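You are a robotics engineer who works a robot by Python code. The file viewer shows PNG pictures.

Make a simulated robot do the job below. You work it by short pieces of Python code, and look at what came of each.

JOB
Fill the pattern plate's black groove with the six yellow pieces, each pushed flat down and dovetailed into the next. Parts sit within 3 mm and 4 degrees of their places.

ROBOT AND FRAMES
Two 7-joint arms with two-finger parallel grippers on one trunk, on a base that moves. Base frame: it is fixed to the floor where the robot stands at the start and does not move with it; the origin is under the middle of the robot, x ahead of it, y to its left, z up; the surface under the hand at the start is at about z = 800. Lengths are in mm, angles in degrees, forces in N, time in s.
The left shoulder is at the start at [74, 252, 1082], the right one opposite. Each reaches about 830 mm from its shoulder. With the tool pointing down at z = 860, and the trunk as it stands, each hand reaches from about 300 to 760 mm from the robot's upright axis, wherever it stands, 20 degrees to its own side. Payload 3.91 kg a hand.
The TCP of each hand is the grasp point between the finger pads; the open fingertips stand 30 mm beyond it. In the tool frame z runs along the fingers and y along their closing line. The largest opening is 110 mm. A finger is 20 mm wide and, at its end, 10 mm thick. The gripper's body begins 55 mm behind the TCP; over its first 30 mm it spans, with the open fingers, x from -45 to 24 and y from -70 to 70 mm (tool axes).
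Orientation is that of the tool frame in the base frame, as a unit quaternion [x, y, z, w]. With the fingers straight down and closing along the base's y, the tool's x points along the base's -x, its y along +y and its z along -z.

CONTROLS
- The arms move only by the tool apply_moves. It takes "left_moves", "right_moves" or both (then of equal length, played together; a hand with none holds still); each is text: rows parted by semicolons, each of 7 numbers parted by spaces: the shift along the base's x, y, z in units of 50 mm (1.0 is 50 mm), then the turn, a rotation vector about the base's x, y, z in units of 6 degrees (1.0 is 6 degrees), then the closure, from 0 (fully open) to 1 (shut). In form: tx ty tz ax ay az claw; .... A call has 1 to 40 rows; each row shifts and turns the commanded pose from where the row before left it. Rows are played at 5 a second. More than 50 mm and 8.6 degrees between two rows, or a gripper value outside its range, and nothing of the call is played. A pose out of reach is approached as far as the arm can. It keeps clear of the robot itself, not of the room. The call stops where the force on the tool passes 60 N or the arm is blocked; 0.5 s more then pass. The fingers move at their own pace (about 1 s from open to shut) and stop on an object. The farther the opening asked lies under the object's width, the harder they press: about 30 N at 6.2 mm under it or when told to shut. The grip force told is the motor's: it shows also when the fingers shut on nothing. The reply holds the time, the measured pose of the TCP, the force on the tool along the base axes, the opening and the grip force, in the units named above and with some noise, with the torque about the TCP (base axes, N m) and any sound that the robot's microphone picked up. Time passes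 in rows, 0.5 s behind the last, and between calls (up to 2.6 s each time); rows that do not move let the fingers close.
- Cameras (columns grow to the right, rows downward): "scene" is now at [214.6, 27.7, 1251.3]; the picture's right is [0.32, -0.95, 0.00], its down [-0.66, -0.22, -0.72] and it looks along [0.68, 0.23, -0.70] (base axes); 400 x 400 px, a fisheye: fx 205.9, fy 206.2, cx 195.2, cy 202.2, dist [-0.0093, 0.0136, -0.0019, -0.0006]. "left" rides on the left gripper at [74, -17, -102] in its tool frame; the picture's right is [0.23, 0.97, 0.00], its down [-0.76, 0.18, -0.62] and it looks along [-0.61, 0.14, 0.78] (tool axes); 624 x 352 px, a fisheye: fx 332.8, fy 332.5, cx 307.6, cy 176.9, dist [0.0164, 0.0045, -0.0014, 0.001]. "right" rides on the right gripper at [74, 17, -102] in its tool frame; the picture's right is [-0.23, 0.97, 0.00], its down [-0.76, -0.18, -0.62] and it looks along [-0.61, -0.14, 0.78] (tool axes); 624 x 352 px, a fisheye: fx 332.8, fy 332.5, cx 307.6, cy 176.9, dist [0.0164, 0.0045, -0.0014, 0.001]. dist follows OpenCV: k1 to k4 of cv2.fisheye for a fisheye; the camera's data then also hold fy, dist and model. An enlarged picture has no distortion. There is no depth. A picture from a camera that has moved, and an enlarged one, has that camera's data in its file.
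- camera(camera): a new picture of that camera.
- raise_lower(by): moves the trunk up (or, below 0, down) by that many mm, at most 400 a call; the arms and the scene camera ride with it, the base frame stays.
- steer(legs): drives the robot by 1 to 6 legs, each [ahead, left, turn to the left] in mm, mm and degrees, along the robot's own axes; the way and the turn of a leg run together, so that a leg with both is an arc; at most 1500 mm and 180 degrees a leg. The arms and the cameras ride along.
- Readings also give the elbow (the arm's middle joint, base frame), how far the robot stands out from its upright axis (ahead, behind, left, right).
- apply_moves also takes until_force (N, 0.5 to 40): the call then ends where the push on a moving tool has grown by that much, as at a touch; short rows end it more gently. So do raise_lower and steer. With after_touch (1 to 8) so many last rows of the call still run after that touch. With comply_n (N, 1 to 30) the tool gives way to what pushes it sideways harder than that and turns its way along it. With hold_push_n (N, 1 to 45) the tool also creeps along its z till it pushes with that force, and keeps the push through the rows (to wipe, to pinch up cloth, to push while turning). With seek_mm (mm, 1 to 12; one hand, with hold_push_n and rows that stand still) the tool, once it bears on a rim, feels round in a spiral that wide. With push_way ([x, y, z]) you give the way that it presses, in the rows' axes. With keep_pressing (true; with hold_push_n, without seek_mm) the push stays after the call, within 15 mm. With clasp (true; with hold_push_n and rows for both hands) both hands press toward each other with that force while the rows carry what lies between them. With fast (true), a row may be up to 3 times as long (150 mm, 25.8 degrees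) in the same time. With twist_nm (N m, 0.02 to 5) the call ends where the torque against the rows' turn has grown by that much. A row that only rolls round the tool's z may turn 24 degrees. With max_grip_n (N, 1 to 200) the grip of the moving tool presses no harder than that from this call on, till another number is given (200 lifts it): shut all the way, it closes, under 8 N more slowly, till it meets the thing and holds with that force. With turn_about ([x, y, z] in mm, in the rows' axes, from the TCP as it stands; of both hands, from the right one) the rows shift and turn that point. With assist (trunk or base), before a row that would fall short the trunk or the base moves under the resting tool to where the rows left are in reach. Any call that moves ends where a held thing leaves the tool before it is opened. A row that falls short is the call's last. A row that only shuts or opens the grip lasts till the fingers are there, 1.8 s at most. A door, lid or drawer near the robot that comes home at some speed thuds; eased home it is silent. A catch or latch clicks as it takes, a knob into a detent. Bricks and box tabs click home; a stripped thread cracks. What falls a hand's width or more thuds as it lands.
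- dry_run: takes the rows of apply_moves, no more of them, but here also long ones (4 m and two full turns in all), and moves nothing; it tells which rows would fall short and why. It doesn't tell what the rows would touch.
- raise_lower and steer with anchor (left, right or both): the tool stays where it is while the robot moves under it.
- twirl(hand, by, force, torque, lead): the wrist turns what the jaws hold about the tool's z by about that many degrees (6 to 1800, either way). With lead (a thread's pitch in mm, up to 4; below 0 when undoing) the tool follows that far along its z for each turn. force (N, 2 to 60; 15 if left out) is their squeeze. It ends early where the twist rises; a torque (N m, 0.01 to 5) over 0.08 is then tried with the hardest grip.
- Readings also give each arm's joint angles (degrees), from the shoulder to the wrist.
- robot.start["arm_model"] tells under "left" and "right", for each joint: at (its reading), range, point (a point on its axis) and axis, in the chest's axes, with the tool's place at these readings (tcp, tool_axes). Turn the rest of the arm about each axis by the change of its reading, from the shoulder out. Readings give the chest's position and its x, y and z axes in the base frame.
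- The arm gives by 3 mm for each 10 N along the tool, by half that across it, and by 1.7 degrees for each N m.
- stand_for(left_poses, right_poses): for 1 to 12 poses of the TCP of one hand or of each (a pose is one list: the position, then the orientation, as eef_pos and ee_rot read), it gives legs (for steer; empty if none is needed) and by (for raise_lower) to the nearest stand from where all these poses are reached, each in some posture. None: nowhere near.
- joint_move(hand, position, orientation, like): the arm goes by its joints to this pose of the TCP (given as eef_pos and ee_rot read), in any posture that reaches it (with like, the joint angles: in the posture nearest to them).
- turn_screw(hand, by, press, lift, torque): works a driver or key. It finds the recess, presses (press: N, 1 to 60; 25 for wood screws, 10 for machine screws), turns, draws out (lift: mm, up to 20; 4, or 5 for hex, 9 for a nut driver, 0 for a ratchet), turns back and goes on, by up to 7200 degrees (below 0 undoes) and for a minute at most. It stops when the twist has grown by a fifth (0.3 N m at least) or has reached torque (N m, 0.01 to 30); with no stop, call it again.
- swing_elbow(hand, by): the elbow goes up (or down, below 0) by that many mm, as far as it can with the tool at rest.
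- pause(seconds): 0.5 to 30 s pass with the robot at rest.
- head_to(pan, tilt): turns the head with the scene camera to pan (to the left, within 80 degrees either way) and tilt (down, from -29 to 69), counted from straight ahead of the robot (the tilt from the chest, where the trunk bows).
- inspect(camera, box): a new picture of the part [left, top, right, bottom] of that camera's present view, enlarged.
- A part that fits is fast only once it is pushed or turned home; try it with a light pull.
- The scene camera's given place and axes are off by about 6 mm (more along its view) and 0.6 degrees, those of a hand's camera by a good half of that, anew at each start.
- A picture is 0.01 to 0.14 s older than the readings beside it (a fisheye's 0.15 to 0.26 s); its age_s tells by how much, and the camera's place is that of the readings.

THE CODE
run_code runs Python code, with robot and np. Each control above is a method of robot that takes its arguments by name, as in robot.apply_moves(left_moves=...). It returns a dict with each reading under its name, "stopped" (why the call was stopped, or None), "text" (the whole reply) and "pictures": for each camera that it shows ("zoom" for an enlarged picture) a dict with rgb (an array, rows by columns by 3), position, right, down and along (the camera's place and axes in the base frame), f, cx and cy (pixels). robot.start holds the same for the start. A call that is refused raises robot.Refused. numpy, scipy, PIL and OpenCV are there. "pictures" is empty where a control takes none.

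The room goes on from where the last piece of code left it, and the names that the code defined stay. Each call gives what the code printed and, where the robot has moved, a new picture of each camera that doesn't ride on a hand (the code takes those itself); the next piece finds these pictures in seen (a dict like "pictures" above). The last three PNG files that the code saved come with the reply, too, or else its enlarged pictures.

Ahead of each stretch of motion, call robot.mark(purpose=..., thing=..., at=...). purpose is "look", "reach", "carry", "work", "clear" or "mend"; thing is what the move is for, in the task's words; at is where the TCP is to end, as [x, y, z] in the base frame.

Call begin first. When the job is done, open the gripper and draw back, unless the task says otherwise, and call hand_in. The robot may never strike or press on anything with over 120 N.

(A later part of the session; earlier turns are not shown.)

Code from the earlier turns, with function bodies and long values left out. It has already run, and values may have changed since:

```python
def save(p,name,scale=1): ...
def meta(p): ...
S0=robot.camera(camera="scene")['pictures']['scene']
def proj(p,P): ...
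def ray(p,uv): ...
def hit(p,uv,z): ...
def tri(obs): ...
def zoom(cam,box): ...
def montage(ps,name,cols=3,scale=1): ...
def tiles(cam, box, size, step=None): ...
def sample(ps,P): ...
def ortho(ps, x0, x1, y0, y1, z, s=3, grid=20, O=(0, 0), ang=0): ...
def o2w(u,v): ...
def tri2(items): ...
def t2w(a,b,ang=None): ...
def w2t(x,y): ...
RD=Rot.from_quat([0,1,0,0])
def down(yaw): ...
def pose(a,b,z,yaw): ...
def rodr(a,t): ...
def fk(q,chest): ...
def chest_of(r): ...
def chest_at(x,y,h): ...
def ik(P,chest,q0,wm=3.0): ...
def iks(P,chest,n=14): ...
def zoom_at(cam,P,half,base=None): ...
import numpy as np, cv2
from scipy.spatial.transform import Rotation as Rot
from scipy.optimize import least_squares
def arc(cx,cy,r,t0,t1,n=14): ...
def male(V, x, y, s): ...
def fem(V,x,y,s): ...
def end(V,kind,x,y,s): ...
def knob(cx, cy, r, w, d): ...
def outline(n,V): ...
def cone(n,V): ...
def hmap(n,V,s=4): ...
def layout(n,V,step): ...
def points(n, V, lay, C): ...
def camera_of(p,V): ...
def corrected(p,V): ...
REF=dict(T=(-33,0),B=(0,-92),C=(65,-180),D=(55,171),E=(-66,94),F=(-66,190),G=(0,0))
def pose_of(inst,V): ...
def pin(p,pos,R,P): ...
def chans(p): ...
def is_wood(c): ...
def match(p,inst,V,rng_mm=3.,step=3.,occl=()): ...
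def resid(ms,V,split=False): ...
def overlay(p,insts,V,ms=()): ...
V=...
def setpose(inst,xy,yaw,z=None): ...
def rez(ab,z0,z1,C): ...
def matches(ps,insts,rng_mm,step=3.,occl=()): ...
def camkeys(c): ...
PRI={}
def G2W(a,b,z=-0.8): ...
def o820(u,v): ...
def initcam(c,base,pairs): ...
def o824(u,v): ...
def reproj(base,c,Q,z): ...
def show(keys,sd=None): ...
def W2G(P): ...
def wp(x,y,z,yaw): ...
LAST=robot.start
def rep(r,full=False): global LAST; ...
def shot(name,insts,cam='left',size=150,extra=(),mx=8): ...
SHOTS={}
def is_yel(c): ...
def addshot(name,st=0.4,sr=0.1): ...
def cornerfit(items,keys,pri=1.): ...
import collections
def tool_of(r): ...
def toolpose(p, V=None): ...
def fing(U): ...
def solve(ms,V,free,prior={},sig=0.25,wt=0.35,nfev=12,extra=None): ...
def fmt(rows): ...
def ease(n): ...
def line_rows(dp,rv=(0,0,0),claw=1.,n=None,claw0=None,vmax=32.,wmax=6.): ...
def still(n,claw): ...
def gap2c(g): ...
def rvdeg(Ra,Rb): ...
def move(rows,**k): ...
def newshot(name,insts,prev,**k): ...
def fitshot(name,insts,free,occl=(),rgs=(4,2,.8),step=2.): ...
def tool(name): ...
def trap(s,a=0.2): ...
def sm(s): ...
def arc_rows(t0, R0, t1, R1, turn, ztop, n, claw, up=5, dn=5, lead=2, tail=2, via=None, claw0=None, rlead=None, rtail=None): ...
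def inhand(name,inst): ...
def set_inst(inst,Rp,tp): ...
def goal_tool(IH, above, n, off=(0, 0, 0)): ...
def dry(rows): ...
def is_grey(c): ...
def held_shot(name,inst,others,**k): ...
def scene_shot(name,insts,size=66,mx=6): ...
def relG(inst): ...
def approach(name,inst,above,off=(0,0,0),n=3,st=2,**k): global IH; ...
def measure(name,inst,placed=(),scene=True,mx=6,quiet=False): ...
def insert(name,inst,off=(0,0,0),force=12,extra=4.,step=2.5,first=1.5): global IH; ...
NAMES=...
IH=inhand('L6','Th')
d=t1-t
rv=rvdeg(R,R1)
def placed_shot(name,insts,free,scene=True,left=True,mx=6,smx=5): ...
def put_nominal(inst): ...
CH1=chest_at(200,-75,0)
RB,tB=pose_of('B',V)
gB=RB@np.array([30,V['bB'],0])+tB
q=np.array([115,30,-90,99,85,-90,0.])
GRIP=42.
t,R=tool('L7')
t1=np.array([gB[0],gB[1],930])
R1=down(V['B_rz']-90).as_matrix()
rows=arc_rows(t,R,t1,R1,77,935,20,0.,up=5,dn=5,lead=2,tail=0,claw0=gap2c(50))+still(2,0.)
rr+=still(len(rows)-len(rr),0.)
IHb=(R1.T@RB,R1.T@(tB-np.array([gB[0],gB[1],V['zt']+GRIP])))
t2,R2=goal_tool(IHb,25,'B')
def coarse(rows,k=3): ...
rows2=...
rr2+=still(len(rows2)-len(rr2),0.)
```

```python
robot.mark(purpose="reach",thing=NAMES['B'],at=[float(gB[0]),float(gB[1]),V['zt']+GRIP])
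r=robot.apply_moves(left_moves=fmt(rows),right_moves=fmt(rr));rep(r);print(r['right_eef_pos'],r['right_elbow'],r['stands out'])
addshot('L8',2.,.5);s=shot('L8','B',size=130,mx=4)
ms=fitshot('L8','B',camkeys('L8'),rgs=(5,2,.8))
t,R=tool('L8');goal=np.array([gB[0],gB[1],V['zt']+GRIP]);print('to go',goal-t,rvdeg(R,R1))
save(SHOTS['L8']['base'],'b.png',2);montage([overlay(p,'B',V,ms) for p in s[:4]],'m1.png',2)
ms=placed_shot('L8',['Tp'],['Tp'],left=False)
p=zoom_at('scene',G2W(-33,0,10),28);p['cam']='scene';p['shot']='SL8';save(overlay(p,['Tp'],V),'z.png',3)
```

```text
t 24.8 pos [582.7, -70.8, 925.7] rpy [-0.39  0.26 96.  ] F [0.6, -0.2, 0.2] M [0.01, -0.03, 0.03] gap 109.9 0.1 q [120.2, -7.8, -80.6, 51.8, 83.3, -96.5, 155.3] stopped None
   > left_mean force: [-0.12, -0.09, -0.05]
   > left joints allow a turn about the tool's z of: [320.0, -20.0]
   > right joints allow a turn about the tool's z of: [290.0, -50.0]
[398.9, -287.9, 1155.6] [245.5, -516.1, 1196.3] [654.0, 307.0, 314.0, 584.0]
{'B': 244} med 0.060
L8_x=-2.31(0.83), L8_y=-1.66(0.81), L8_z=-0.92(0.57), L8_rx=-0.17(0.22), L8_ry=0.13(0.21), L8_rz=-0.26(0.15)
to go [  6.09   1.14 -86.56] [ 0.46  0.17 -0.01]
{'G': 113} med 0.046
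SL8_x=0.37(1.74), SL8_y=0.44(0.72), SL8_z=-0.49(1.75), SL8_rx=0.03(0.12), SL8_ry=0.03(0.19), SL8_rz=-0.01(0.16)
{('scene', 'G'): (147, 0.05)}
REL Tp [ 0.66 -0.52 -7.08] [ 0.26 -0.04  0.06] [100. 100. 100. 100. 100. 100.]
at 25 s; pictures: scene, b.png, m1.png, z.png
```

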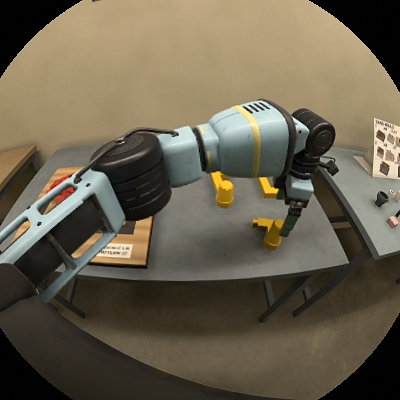

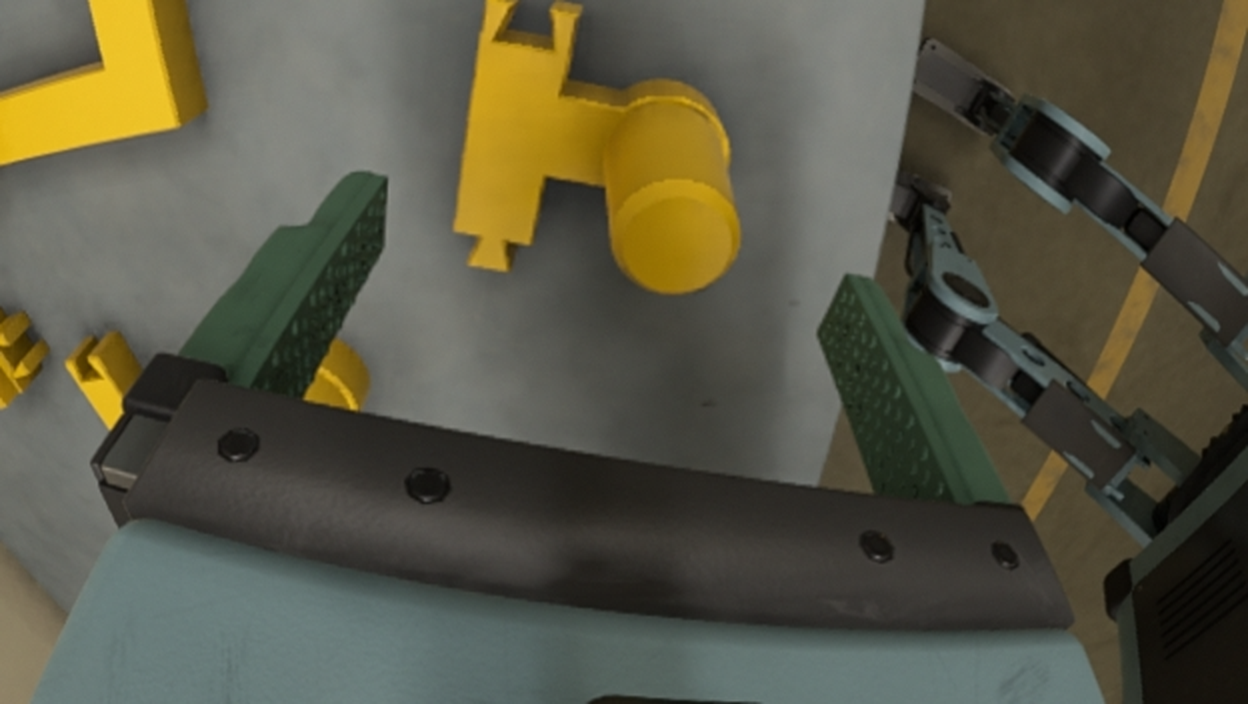

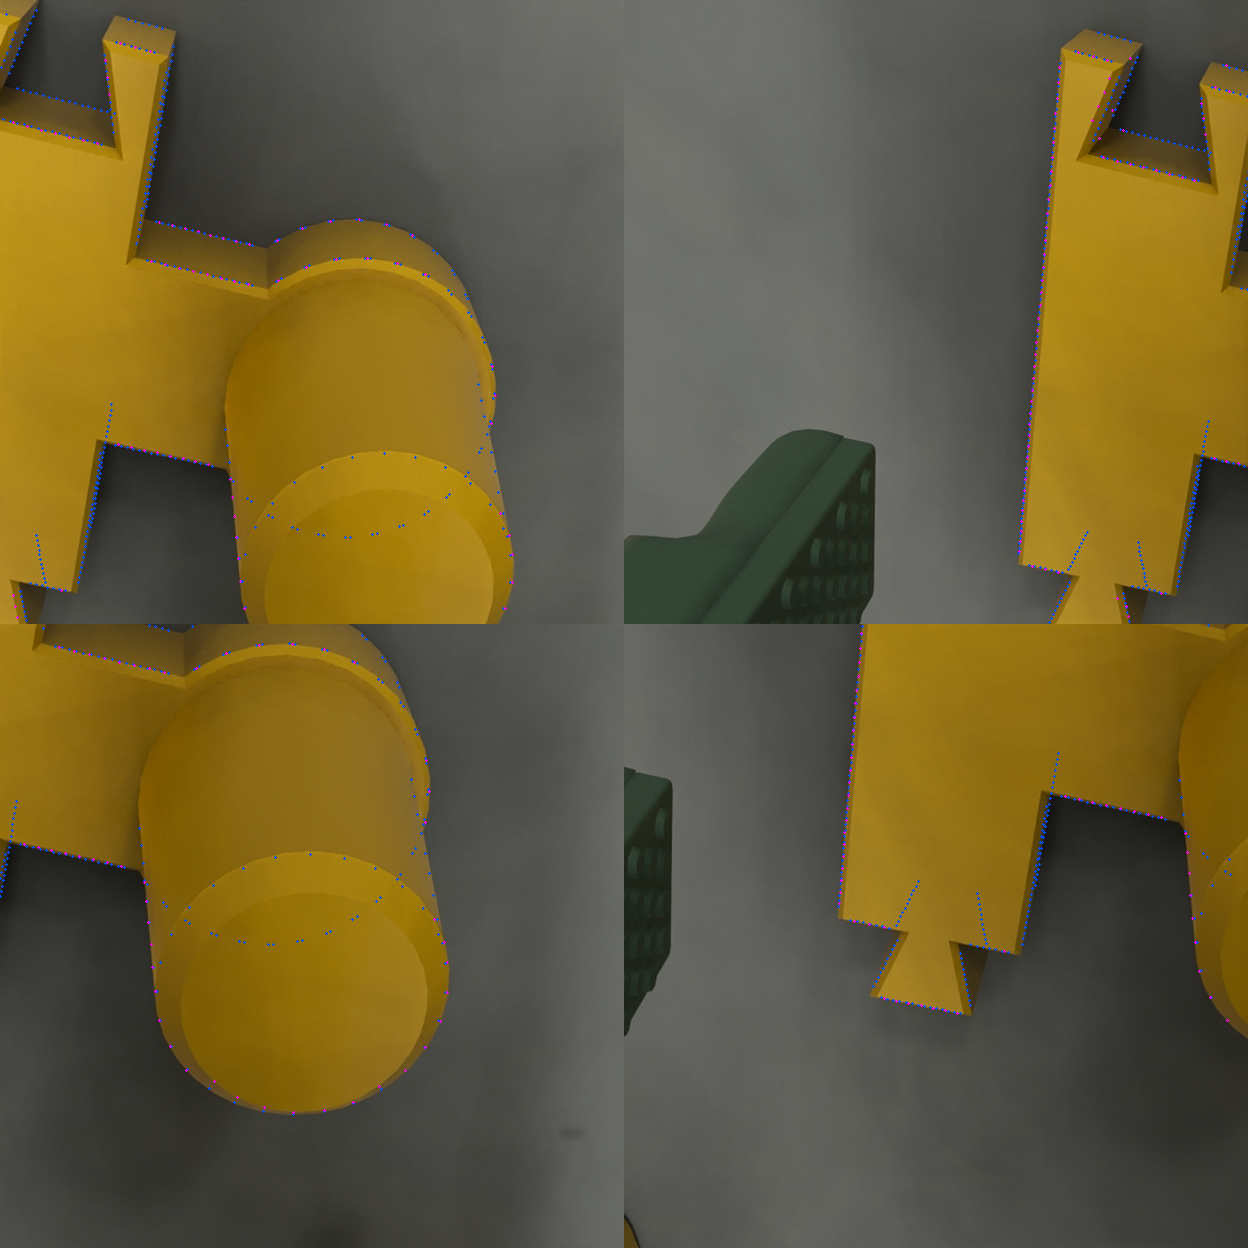

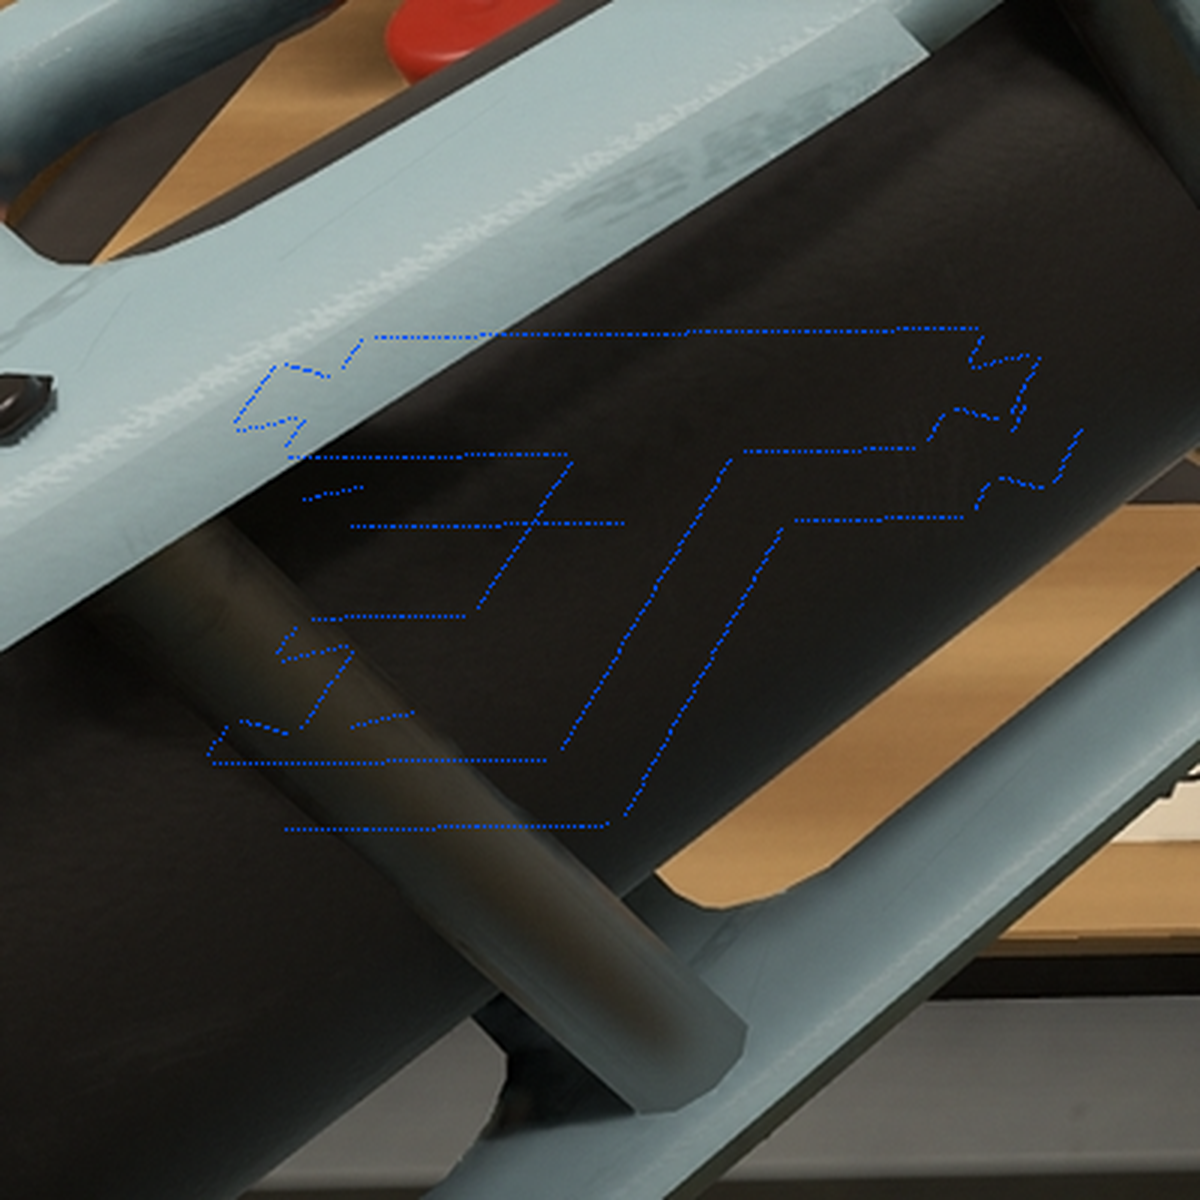

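```python
r=move(line_rows(goal-t,rvdeg(R,R1),0.,n=6)+still(2,0.))
s=newshot('L9','B','L8',size=190,mx=4)
ms=fitshot('L9','B',camkeys('L9'))
t,R=tool('L9');print('to go',goal-t,rvdeg(R,R1))
save(SHOTS['L9']['base'],'b.png',2)
```

```text
t 26.5 pos [591.2, -69.8, 840.4] rpy [-0.25 -0.07 96.  ] F [0.6, 0.4, 0.4] M [0.0, 0.02, 0.04] gap 109.9 0.1 q [112.2, -9.1, -83.3, 47.7, 77.8, -90.1, 152.4] stopped None
   > left_mean force: [0.11, -0.1, -0.22]
   > left joints allow a turn about the tool's z of: [320.0, -20.0]
{'B': 385} med 0.054
L9_x=-2.47(0.49), L9_y=-2.62(0.38), L9_z=0.09(0.38), L9_rx=-0.32(0.17), L9_ry=0.34(0.20), L9_rz=-0.16(0.11)
to go [-0.68  0.86  0.28] [ 0.07 -0.19  0.06]
at 27 s; pictures: scene, b.png
```

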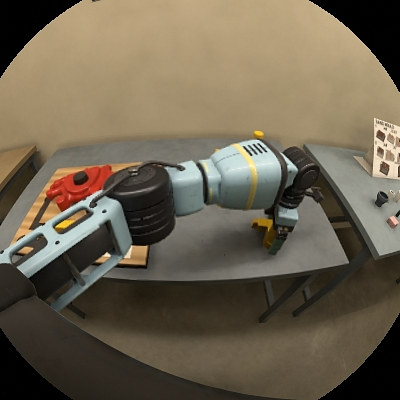

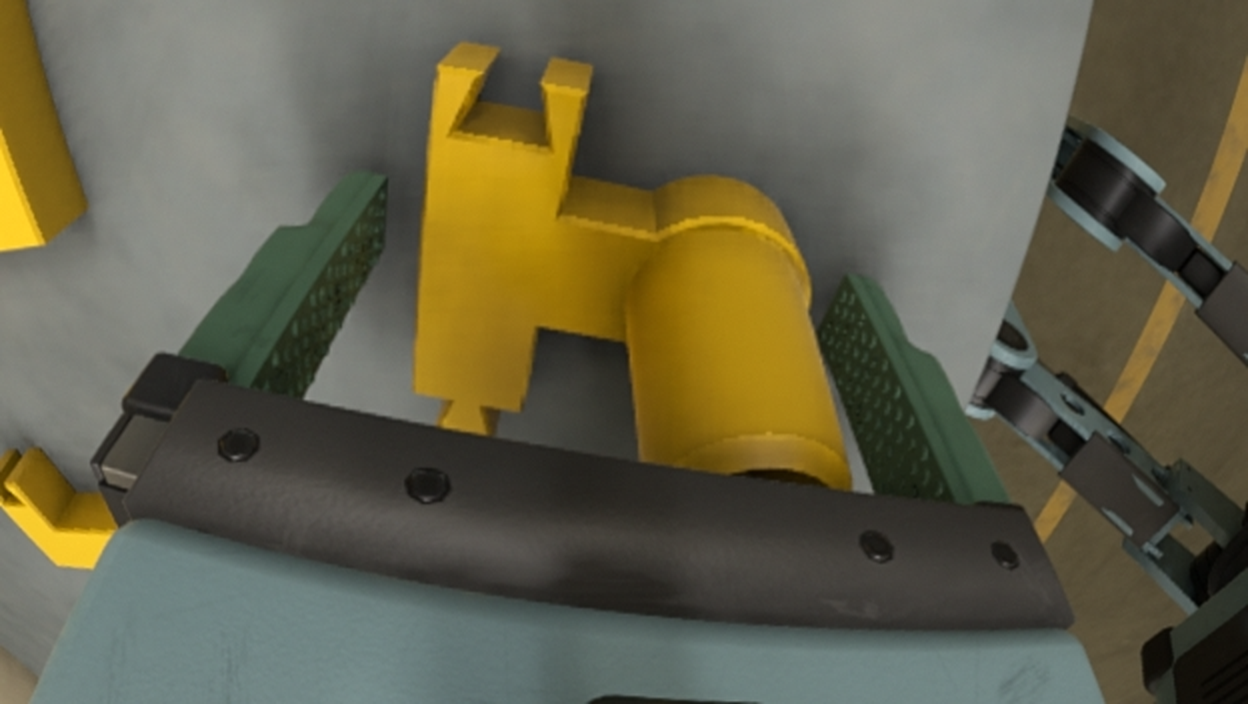

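```python
def grab(name,prev,n):
    global IH
    r=move(still(1,1.))
    s=newshot(name,n,prev,size=190,mx=4);inst=n+'h'
    t,R=tool(prev);I=inhand(prev,n);t,R=tool(name);set_inst(inst,R@I[0],t+R@I[1])
    ms=fitshot(name,[inst],camkeys(inst),step=1.5)
    IH=inhand(name,inst);print('in hand',IH[0]@np.array([*REF[n],0])+IH[1],Rot.from_matrix(IH[0]@RD.as_matrix().T).as_euler('xyz',degrees=True))
    save(SHOTS[name]['base'],'b.png',1.5)
grab('L10','L9','B')
t,R=tool('L10');t1,R1=goal_tool(IH,28,'B',(0.3,-.25,0))
rows=arc_rows(t,R,t1,R1,-167,912,27,1.);dry(rows)
```

```text
t 27.6 pos [591.1, -69.9, 840.5] rpy [-0.25 -0.07 96.  ] F [0.2, 0.4, 0.1] M [0.01, -0.01, 0.0] gap 88.4 30.1 q [112.2, -9.2, -83.3, 47.7, 77.8, -90.1, 152.4] stopped None
   > left_mean force: [-0.16, -0.09, 0.02]
   > left joints allow a turn about the tool's z of: [320.0, -20.0]
{'Bh': 444} med 0.026
Bh_x=616.56(0.13), Bh_y=-66.77(0.18), Bh_z=796.88(0.28), Bh_rx=-0.04(0.24), Bh_ry=0.31(0.32), Bh_rz=-173.92(0.11)
in hand [ -0.93 -29.64  41.8 ] [  0.04  -0.08 -90.21]
turn -166.7 maxstep 29.7 mm 8.2 deg
every row is in reach
at 28 s; pictures: scene, b.png
```

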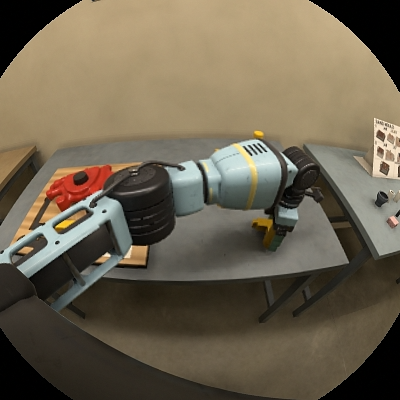

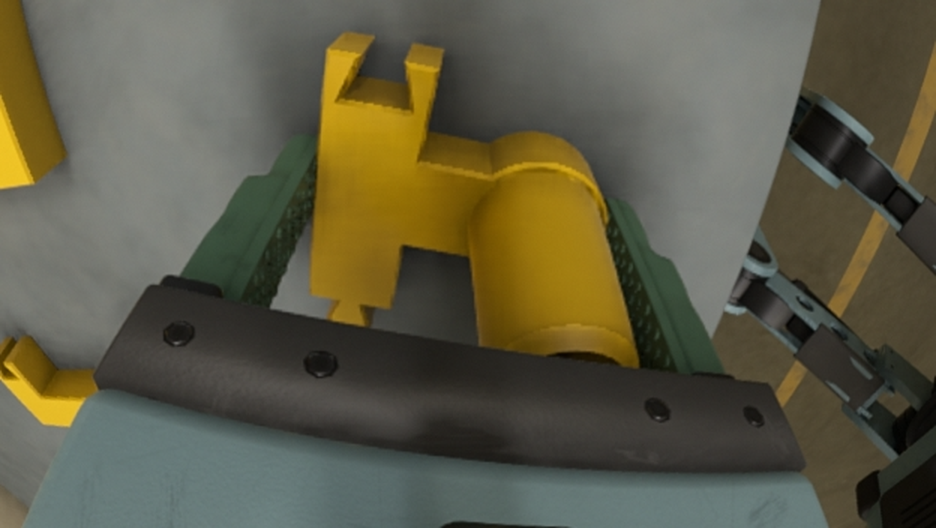

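```python
robot.mark(purpose="carry",thing=NAMES['B'],at=list(map(float,goal_tool(IH,-7,'B')[0])))
r=move(rows+still(2,1.))
def measure(name,inst,placed=(),scene=True,mx=7,free=()):
    held_shot(name,inst,['G']+list(placed),size=190,mx=mx);occ=[inst]+list(placed)
    fitshot(name,['G']+list(placed),camkeys(name),occl=occ,rgs=(5,2,.8),step=3.)
    t,R=tool(name);set_inst(inst,R@IH[0],t+R@IH[1]);tl=list(SHOTS[name]['tiles']);fr=camkeys(name)+camkeys(inst)
    if scene:
        tl+=scene_shot('S'+name,['G',inst],mx=5);fitshot('S'+name,['G'],camkeys('S'+name),occl=occ,step=4.);fr+=camkeys('S'+name)
    for i in free: fr+=[i+'_x',i+'_y',i+'_rz']
    for rg in (2,.7):
        ms=matches(tl,['G']+list(placed),.8,3.,occ)+matches(tl,[inst],rg,1.5,occ)
        ms=[sub(m) if m['p']['cam']=='scene' else m for m in ms];ms=[m for m in ms if len(m['idx'])]
        sd=solve(ms,V,fr,PRI,sig=max(.25,rg/4))
    rs=resid(ms,V,True);d=collections.defaultdict(list)
    for m,x in zip(ms,rs): d[m['p']['cam'],m['inst']]+=list(x)
    print({k:(len(x),round(float(np.median(np.abs(x))),2)) for k,x in d.items()});show(camkeys(inst),sd)
    I=inhand(name,inst);print('in hand',I[0]@np.array([*REF[inst[0]],0])+I[1],Rot.from_matrix(I[0]@RD.as_matrix().T).as_euler('xyz',degrees=True))
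    for i in [inst]+list(free): print('REL',i,*relG(i))
    return ms
def sub(m):
    k=m['sil'];return {**m,**{q:m[q][k] for q in ('idx','uv','n','sc','K','sil')}}
def flat(inst): V[inst+'_z']=V['G_z']-V['dep'];V[inst+'_rx']=V[inst+'_ry']=0.
flat('Tp')
ms=measure('L11','Bh',['Tp'],free=['Tp'])
save(SHOTS['L11']['base'],'b.png',2);montage([overlay(p,['Bh','Tp','G'],V,ms) for p in SHOTS['L11']['tiles'][:6]],'m1.png',3,.8)
```

```text
t 33.5 pos [476.0, 396.1, 890.3] rpy [ -0.35  -0.1  -70.53] F [0.3, 0.5, -1.5] M [0.0, -0.02, -0.01] gap 88.4 29.6 q [110.5, 70.0, -77.6, 106.9, 87.7, -93.7, -34.1] stopped None
   > left_mean force: [1.03, 0.11, -1.08]
   > left joints allow a turn about the tool's z of: [130.0, -200.0]
{'G': 184, 'Tp': 16} med 0.137
L11_x=0.77(0.87), L11_y=0.43(0.59), L11_z=0.46(0.96), L11_rx=-0.20(0.24), L11_ry=-0.20(0.26), L11_rz=-0.36(0.14)
{'G': 1018} med 0.098
SL11_x=-0.14(0.65), SL11_y=0.18(0.34), SL11_z=-0.02(0.70), SL11_rx=-0.00(0.05), SL11_ry=-0.01(0.05), SL11_rz=-0.01(0.04)
{('left', 'G'): (185, 0.14), ('left', 'Tp'): (19, 0.06), ('scene', 'G'): (1318, 0.1), ('scene', 'Tp'): (310, 0.13), ('left', 'Bh'): (324, 0.04), ('scene', 'Bh'): (143, 0.06)}
Bh_x=450.76(0.18), Bh_y=386.61(0.18), Bh_z=848.81(0.21), Bh_rx=-0.16(0.21), Bh_ry=0.07(0.27), Bh_rz=19.40(0.13)
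in hand [ -0.88 -29.66  41.67] [ -0.07  -0.13 -90.17]
REL Bh [ 4.92  1.06 28.95] [-0.13  0.12  0.05]
REL Tp [ 0.44 -0.59 -6.93] [0.   0.   0.05]
at 34 s; pictures: scene, b.png, m1.png
```

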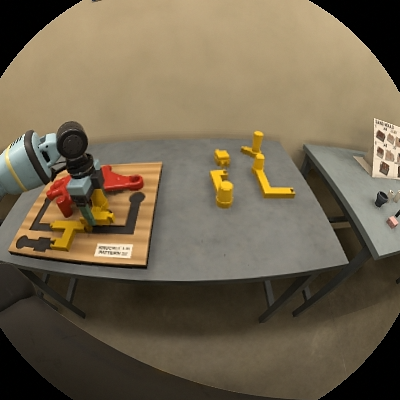

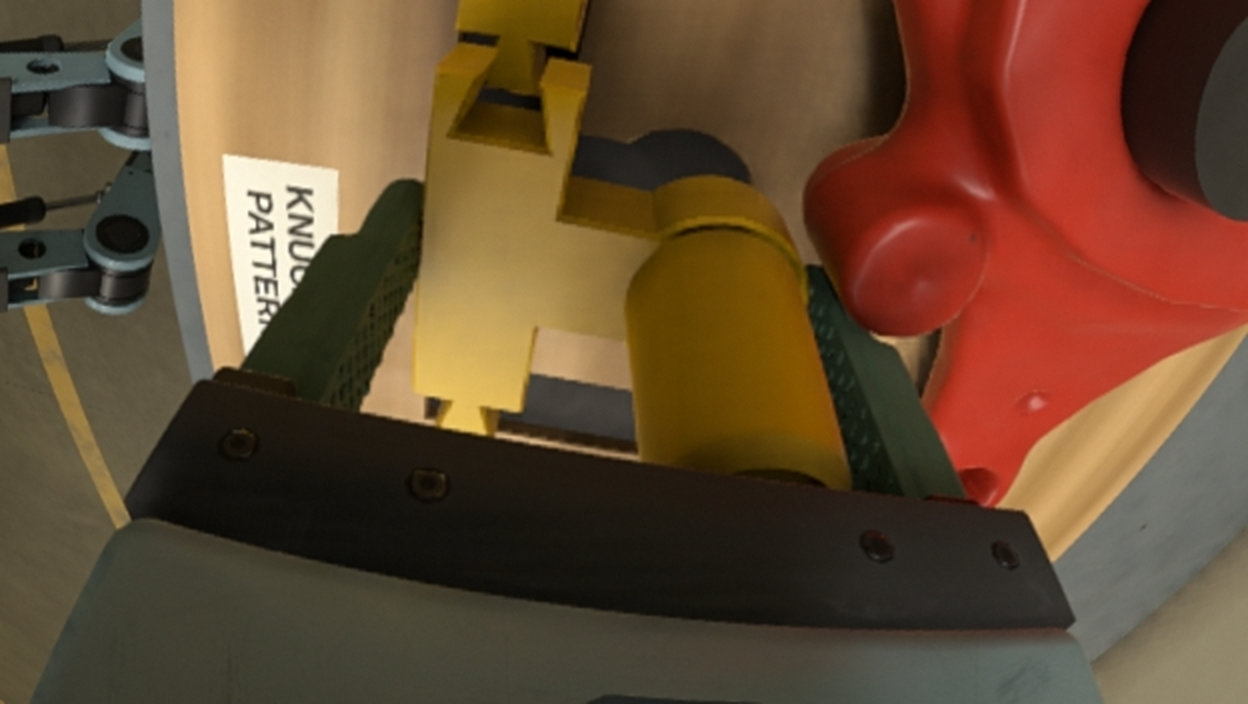

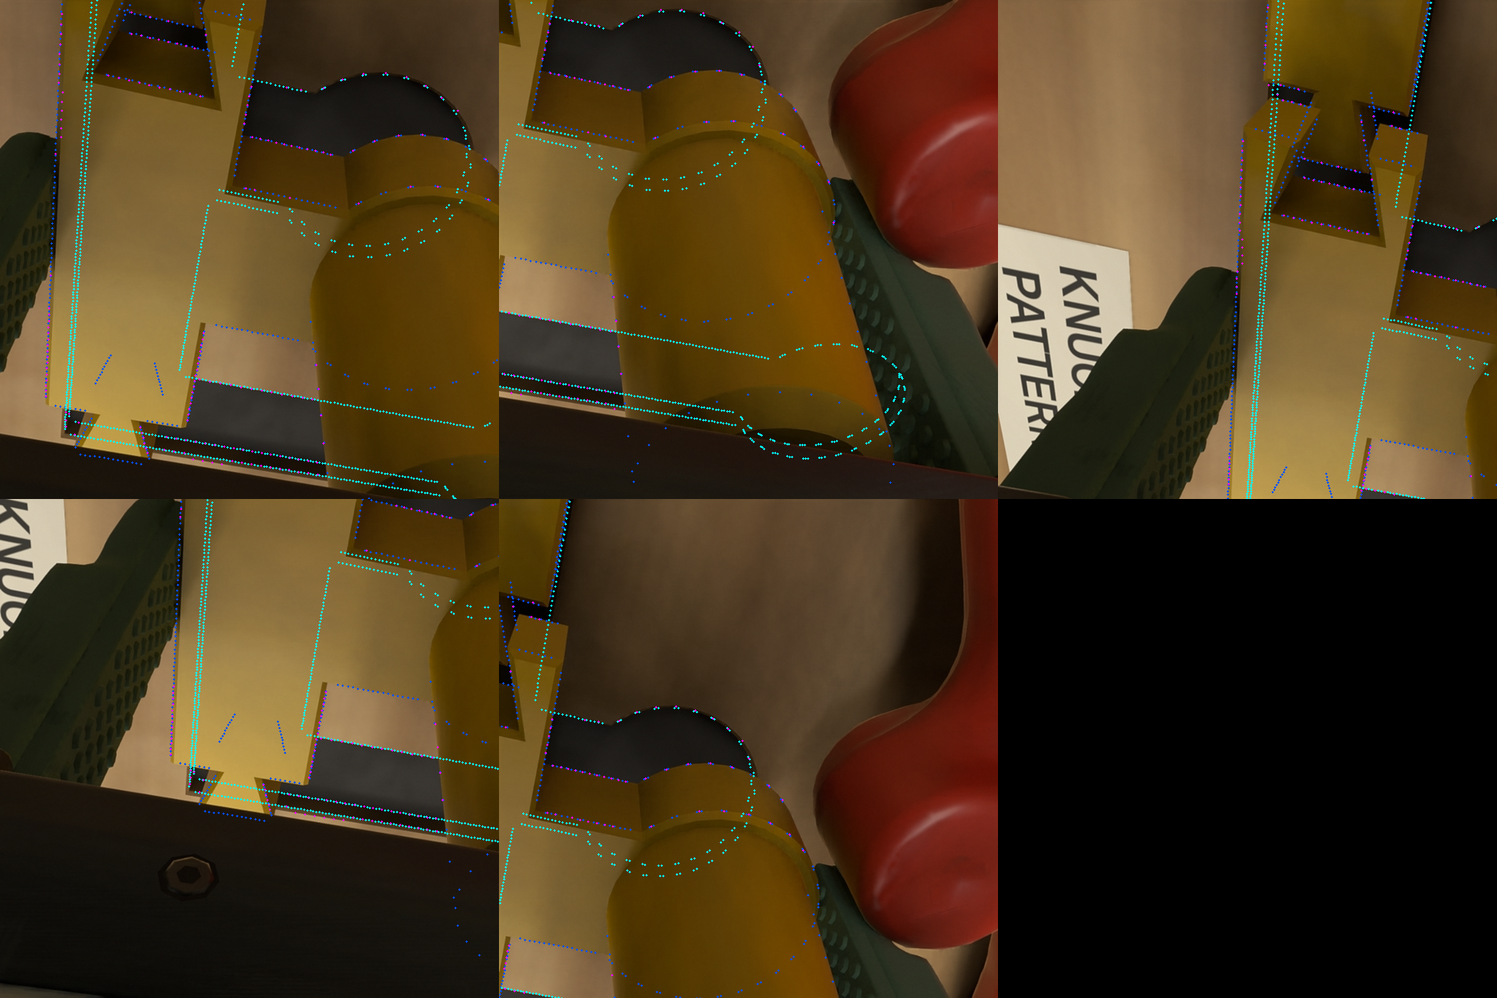

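```python
S0c=corrected(dict(S0,cam='scene'),V)
X,e=tri([(corrected(SHOTS['L11']['base'],V),np.array([917,275])/2),(S0c,proj(S0,np.r_[t2w(880-398/2.5,600-742/2.5,19.3),820]))]);print('lug',W2G(X),e)
OFF=(0.25,-.3,0)
r=approach('L11','Bh',18.8,OFF)
ms=measure('L12','Bh',['Tp'],free=['Tp'])
p=zoom_at('left',G2W(0,-56,18),45);save(p,'z.png',1.5);save(zoom_at('scene',G2W(0,-70,20),22),'z2.png',2)
```

```text
lug [ 94.6  -66.34  62.51] [0.5240049416130453, 0.5240049416130622]
delta [ -4.    -2.97 -10.09] [ 0.16 -0.07 -0.05]
t 34.7 pos [472.6, 393.0, 880.6] rpy [ -0.51  -0.08 -70.53] F [0.4, 0.5, -1.2] M [-0.04, -0.01, 0.0] gap 88.4 30.0 q [109.3, 70.3, -78.0, 108.1, 87.0, -92.4, -33.2] stopped None
   > left_mean force: [0.65, 0.03, -0.55]
   > left joints allow a turn about the tool's z of: [130.0, -200.0]
{'G': 106, 'Tp': 19} med 0.096
L12_x=0.26(1.01), L12_y=0.95(0.58), L12_z=-0.92(1.06), L12_rx=-0.28(0.26), L12_ry=-0.17(0.33), L12_rz=-0.20(0.27)
{'G': 987} med 0.095
SL12_x=0.11(0.64), SL12_y=0.41(0.33), SL12_z=-0.15(0.70), SL12_rx=-0.01(0.05), SL12_ry=-0.00(0.05), SL12_rz=-0.01(0.04)
{('left', 'G'): (108, 0.12), ('left', 'Tp'): (7, 0.03), ('scene', 'G'): (1272, 0.09), ('scene', 'Tp'): (306, 0.14), ('left', 'Bh'): (346, 0.04), ('scene', 'Bh'): (189, 0.08)}
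Bh_x=446.22(0.21), Bh_y=383.73(0.21), Bh_z=838.65(0.28), Bh_rx=-0.03(0.23), Bh_ry=0.41(0.30), Bh_rz=19.41(0.16)
in hand [ -0.89 -29.73  41.79] [ -0.26   0.05 -90.11]
REL Bh [-0.32 -0.15 18.78] [0.11 0.4  0.06]
REL Tp [ 0.44 -0.6  -6.93] [0.   0.   0.05]
at 35 s; pictures: scene, z.png, z2.png
```

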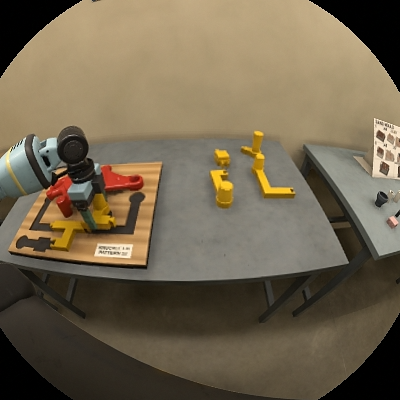

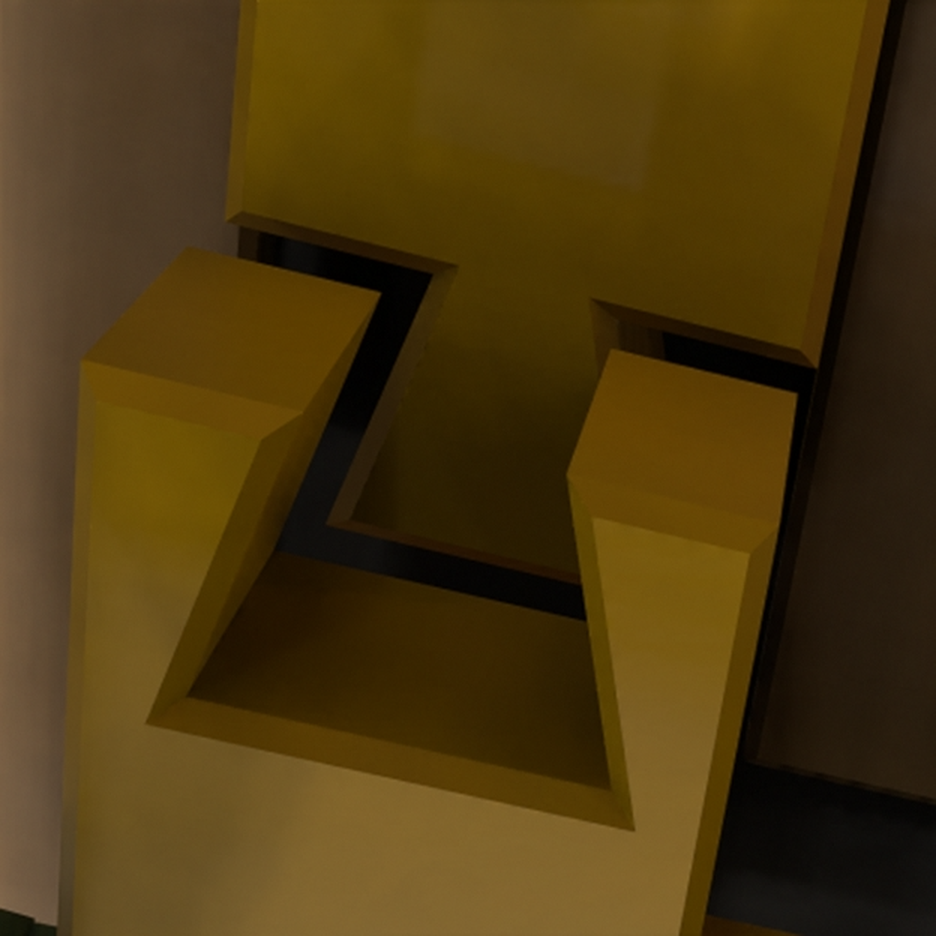

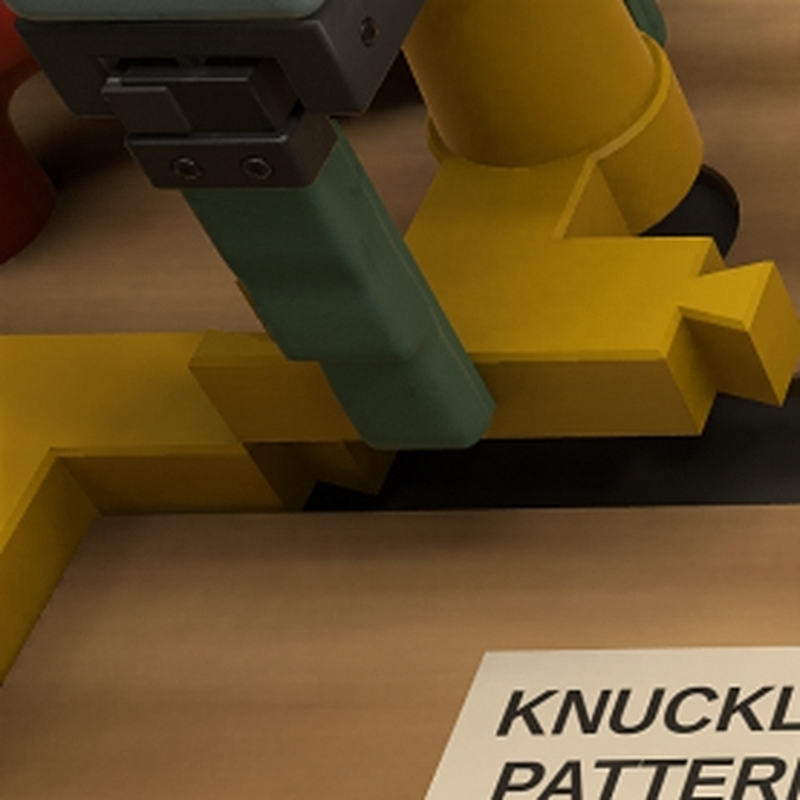

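```python
def draw_cyl(im,q,a,b,r,zs,col=(0,255,255)):
    th=np.linspace(0,2*np.pi,60)
    for z in zs:
        P=np.array([G2W(a+r*np.cos(t),b+r*np.sin(t),z) for t in th]);cv2.polylines(im,[np.round(proj(q,P)).astype(np.int32)],False,col,1)
def draw_finger(im,q,t,R,g,sg,th=15):
    for x in (-10,10):
        for y in (g/2,g/2+th):
            P=np.array([[x,sg*y,30],[x,sg*y,-40]])@R.T+t;cv2.polylines(im,[np.round(proj(q,P)).astype(np.int32)],False,(255,255,0),1)
pl=zoom_at('left',G2W(90,-72,45),80);pl['cam']='left';pl['shot']='L12'
ps=zoom_at('scene',G2W(90,-72,40),22);ps['cam']='scene';ps['shot']='SL12'
p4=SHOTS['S4']['tiles'][1]
ims=[];t,R=tool('L12')
for p in (pl,ps,p4):
    q=corrected(p,V);im=p['rgb']
    k=700/im.shape[0];im=cv2.resize((255*(im/255.)**.7).astype(np.uint8),None,fx=k,fy=k,interpolation=cv2.INTER_CUBIC);q=dict(q,f=q['f']*k,cx=(q['cx']+.5)*k-.5,cy=(q['cy']+.5)*k-.5)
    draw_cyl(im,q,94.6,-66.3,14.5,(58,40,22))
    if p is not p4: draw_finger(im,q,t,R,89,1)
    ims.append(im)
montage(ims,'m1.png',2)
```

```text
at 35 s; pictures: m1.png
```

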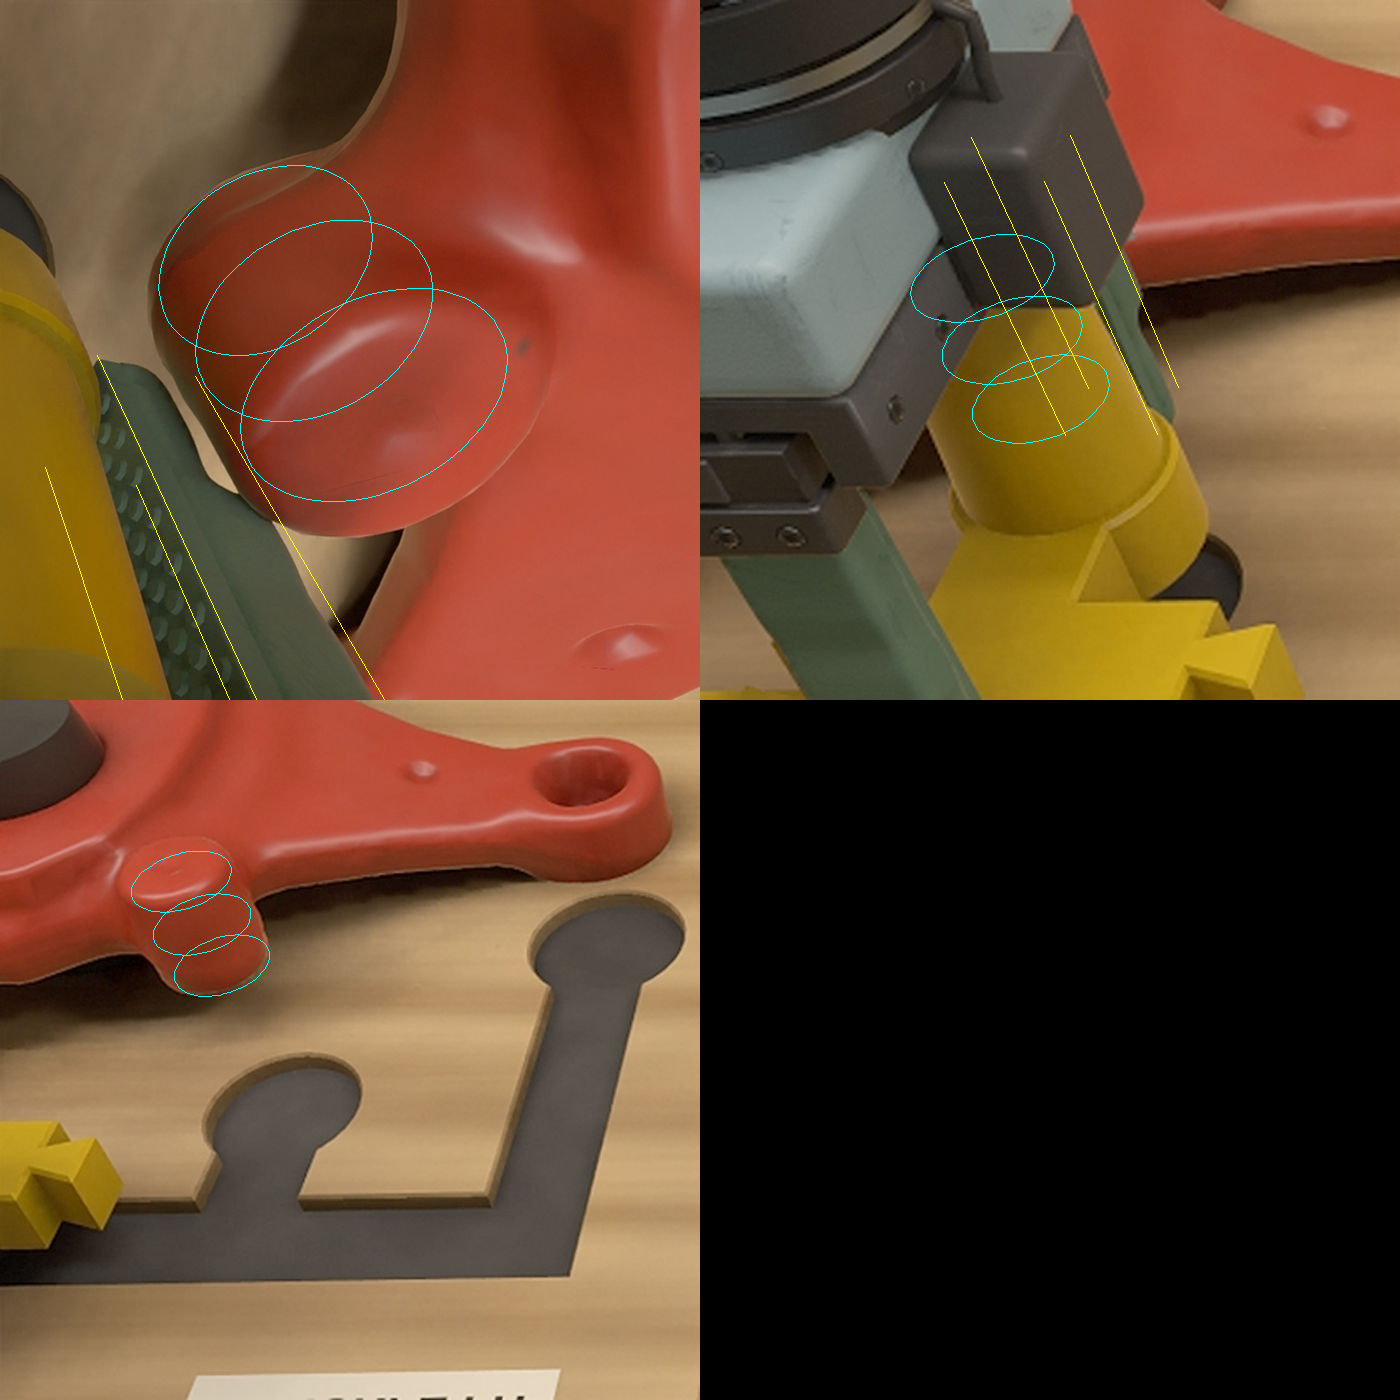

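```python
def qk(p):
    q=corrected(p,V);k=700/p['rgb'].shape[0];return dict(q,f=q['f']*k,cx=(q['cx']+.5)*k-.5,cy=(q['cy']+.5)*k-.5)
obs=[(qk(pl),(185,385)),(qk(pl),(215,442)),(qk(pl),(553,320)),(qk(p4),(152,262)),(qk(p4),(262,225)),(qk(p4),(248,190)),(qk(p4),(124,195))]
Rg,tg=pose_of('G',V)
def f(x):
    o=[]
    for q,uv in obs:
        C=W2G(q['position'])[:2];d=(Rg.T@ray(q,uv))[:2];d/=np.linalg.norm(d);e=x[:2]-C;o.append(abs(e[0]*d[1]-e[1]*d[0])-x[2])
    return o
s=least_squares(f,[95,-66,16]);print(s.x,s.fun)
for th in (10,15,18):
    c=W2G(t+R@[10,44.5+th,0]);print(th,c,np.linalg.norm(c[:2]-s.x[:2])-s.x[2])
for z in (52,56,60): print(z,W2G(hit(qk(pl),(330,536),V['G_z']+z)),W2G(hit(qk(pl),(275,522),V['G_z']+z)))
```

```text
[ 94.54 -65.73  16.84] [ 0.24  0.35  0.65  0.47 -0.5  -0.01 -1.21]
10 [ 84.18 -81.24  60.02] 1.8139940516420765
15 [ 89.18 -81.24  59.99] -0.42258797772055345
18 [ 92.18 -81.24  59.97] -1.1406052119458359
52 [105.53 -89.4   52.  ] [ 97.19 -88.9   52.  ]
56 [102.28 -86.79  56.  ] [ 94.23 -86.31  56.  ]
60 [ 99.03 -84.18  60.  ] [ 91.28 -83.71  60.  ]
at 35 s; pictures: none, as the robot has not moved
```

```python
def goal_tool(IH,above,n,off=(0,0,0)):
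    Rg,tg=pose_of('G',V);ref=np.array([*REF[n],0.]);o=list(off)+[0,0]
    Q=Rot.from_rotvec(np.radians([o[3],o[4],o[2]])).as_matrix()
    Rp=Rg@Q;tp=tg+Rg@(ref+[off[0],off[1],above]-Q@ref);R=Rp@IH[0].T;return tp-R@IH[1],R
r=insert('L12','Bh',(0.3,-.45,0,.3,.1),force=9,extra=1.5,step=3.,first=1.2)
ms=measure('L13','Bh',['Tp'],free=['Tp'])
save(SHOTS['L13']['base'],'b.png',2);save(zoom_at('scene',G2W(0,-70,20),22),'z2.png',2)
```

```text
delta [  0.52  -0.3  -25.57] [ 0.28 -0.22 -0.06] seat z reading 855.0308418295746
t 37.4 pos [473.5, 394.0, 855.1] rpy [ -0.25  -0.04 -70.62] F [-0.4, 0.3, 2.0] M [-0.11, 0.16, -0.07] gap 88.3 29.6 q [108.1, 70.2, -81.3, 107.7, 85.0, -88.3, -33.3] stopped None
   > left_mean force: [-0.6, 0.04, 2.74]
   > left joints allow a turn about the tool's z of: [130.0, -200.0]
{'Tp': 15, 'G': 14} med 0.187
L13_x=-0.17(0.90), L13_y=1.53(0.92), L13_z=-1.05(1.34), L13_rx=0.22(0.41), L13_ry=-0.15(0.34), L13_rz=-0.33(0.25)
{'G': 679} med 0.124
SL13_x=0.08(0.75), SL13_y=0.43(0.37), SL13_z=0.37(0.78), SL13_rx=-0.03(0.05), SL13_ry=0.01(0.06), SL13_rz=0.01(0.05)
{('left', 'Tp'): (7, 0.06), ('left', 'G'): (17, 0.14), ('scene', 'G'): (867, 0.13), ('scene', 'Tp'): (268, 0.16), ('left', 'Bh'): (189, 0.04), ('scene', 'Bh'): (208, 0.14)}
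Bh_x=446.92(0.23), Bh_y=383.39(0.23), Bh_z=812.87(0.37), Bh_rx=-0.08(0.34), Bh_ry=0.10(0.50), Bh_rz=19.37(0.18)
in hand [ -0.88 -29.72  41.67] [  0.07   0.03 -90.13]
REL Bh [ 0.23 -0.71 -7.  ] [-0.05  0.12  0.02]
REL Tp [ 0.43 -0.49 -6.93] [ 0.    0.   -0.08]
at 37 s; pictures: scene, b.png, z2.png
```

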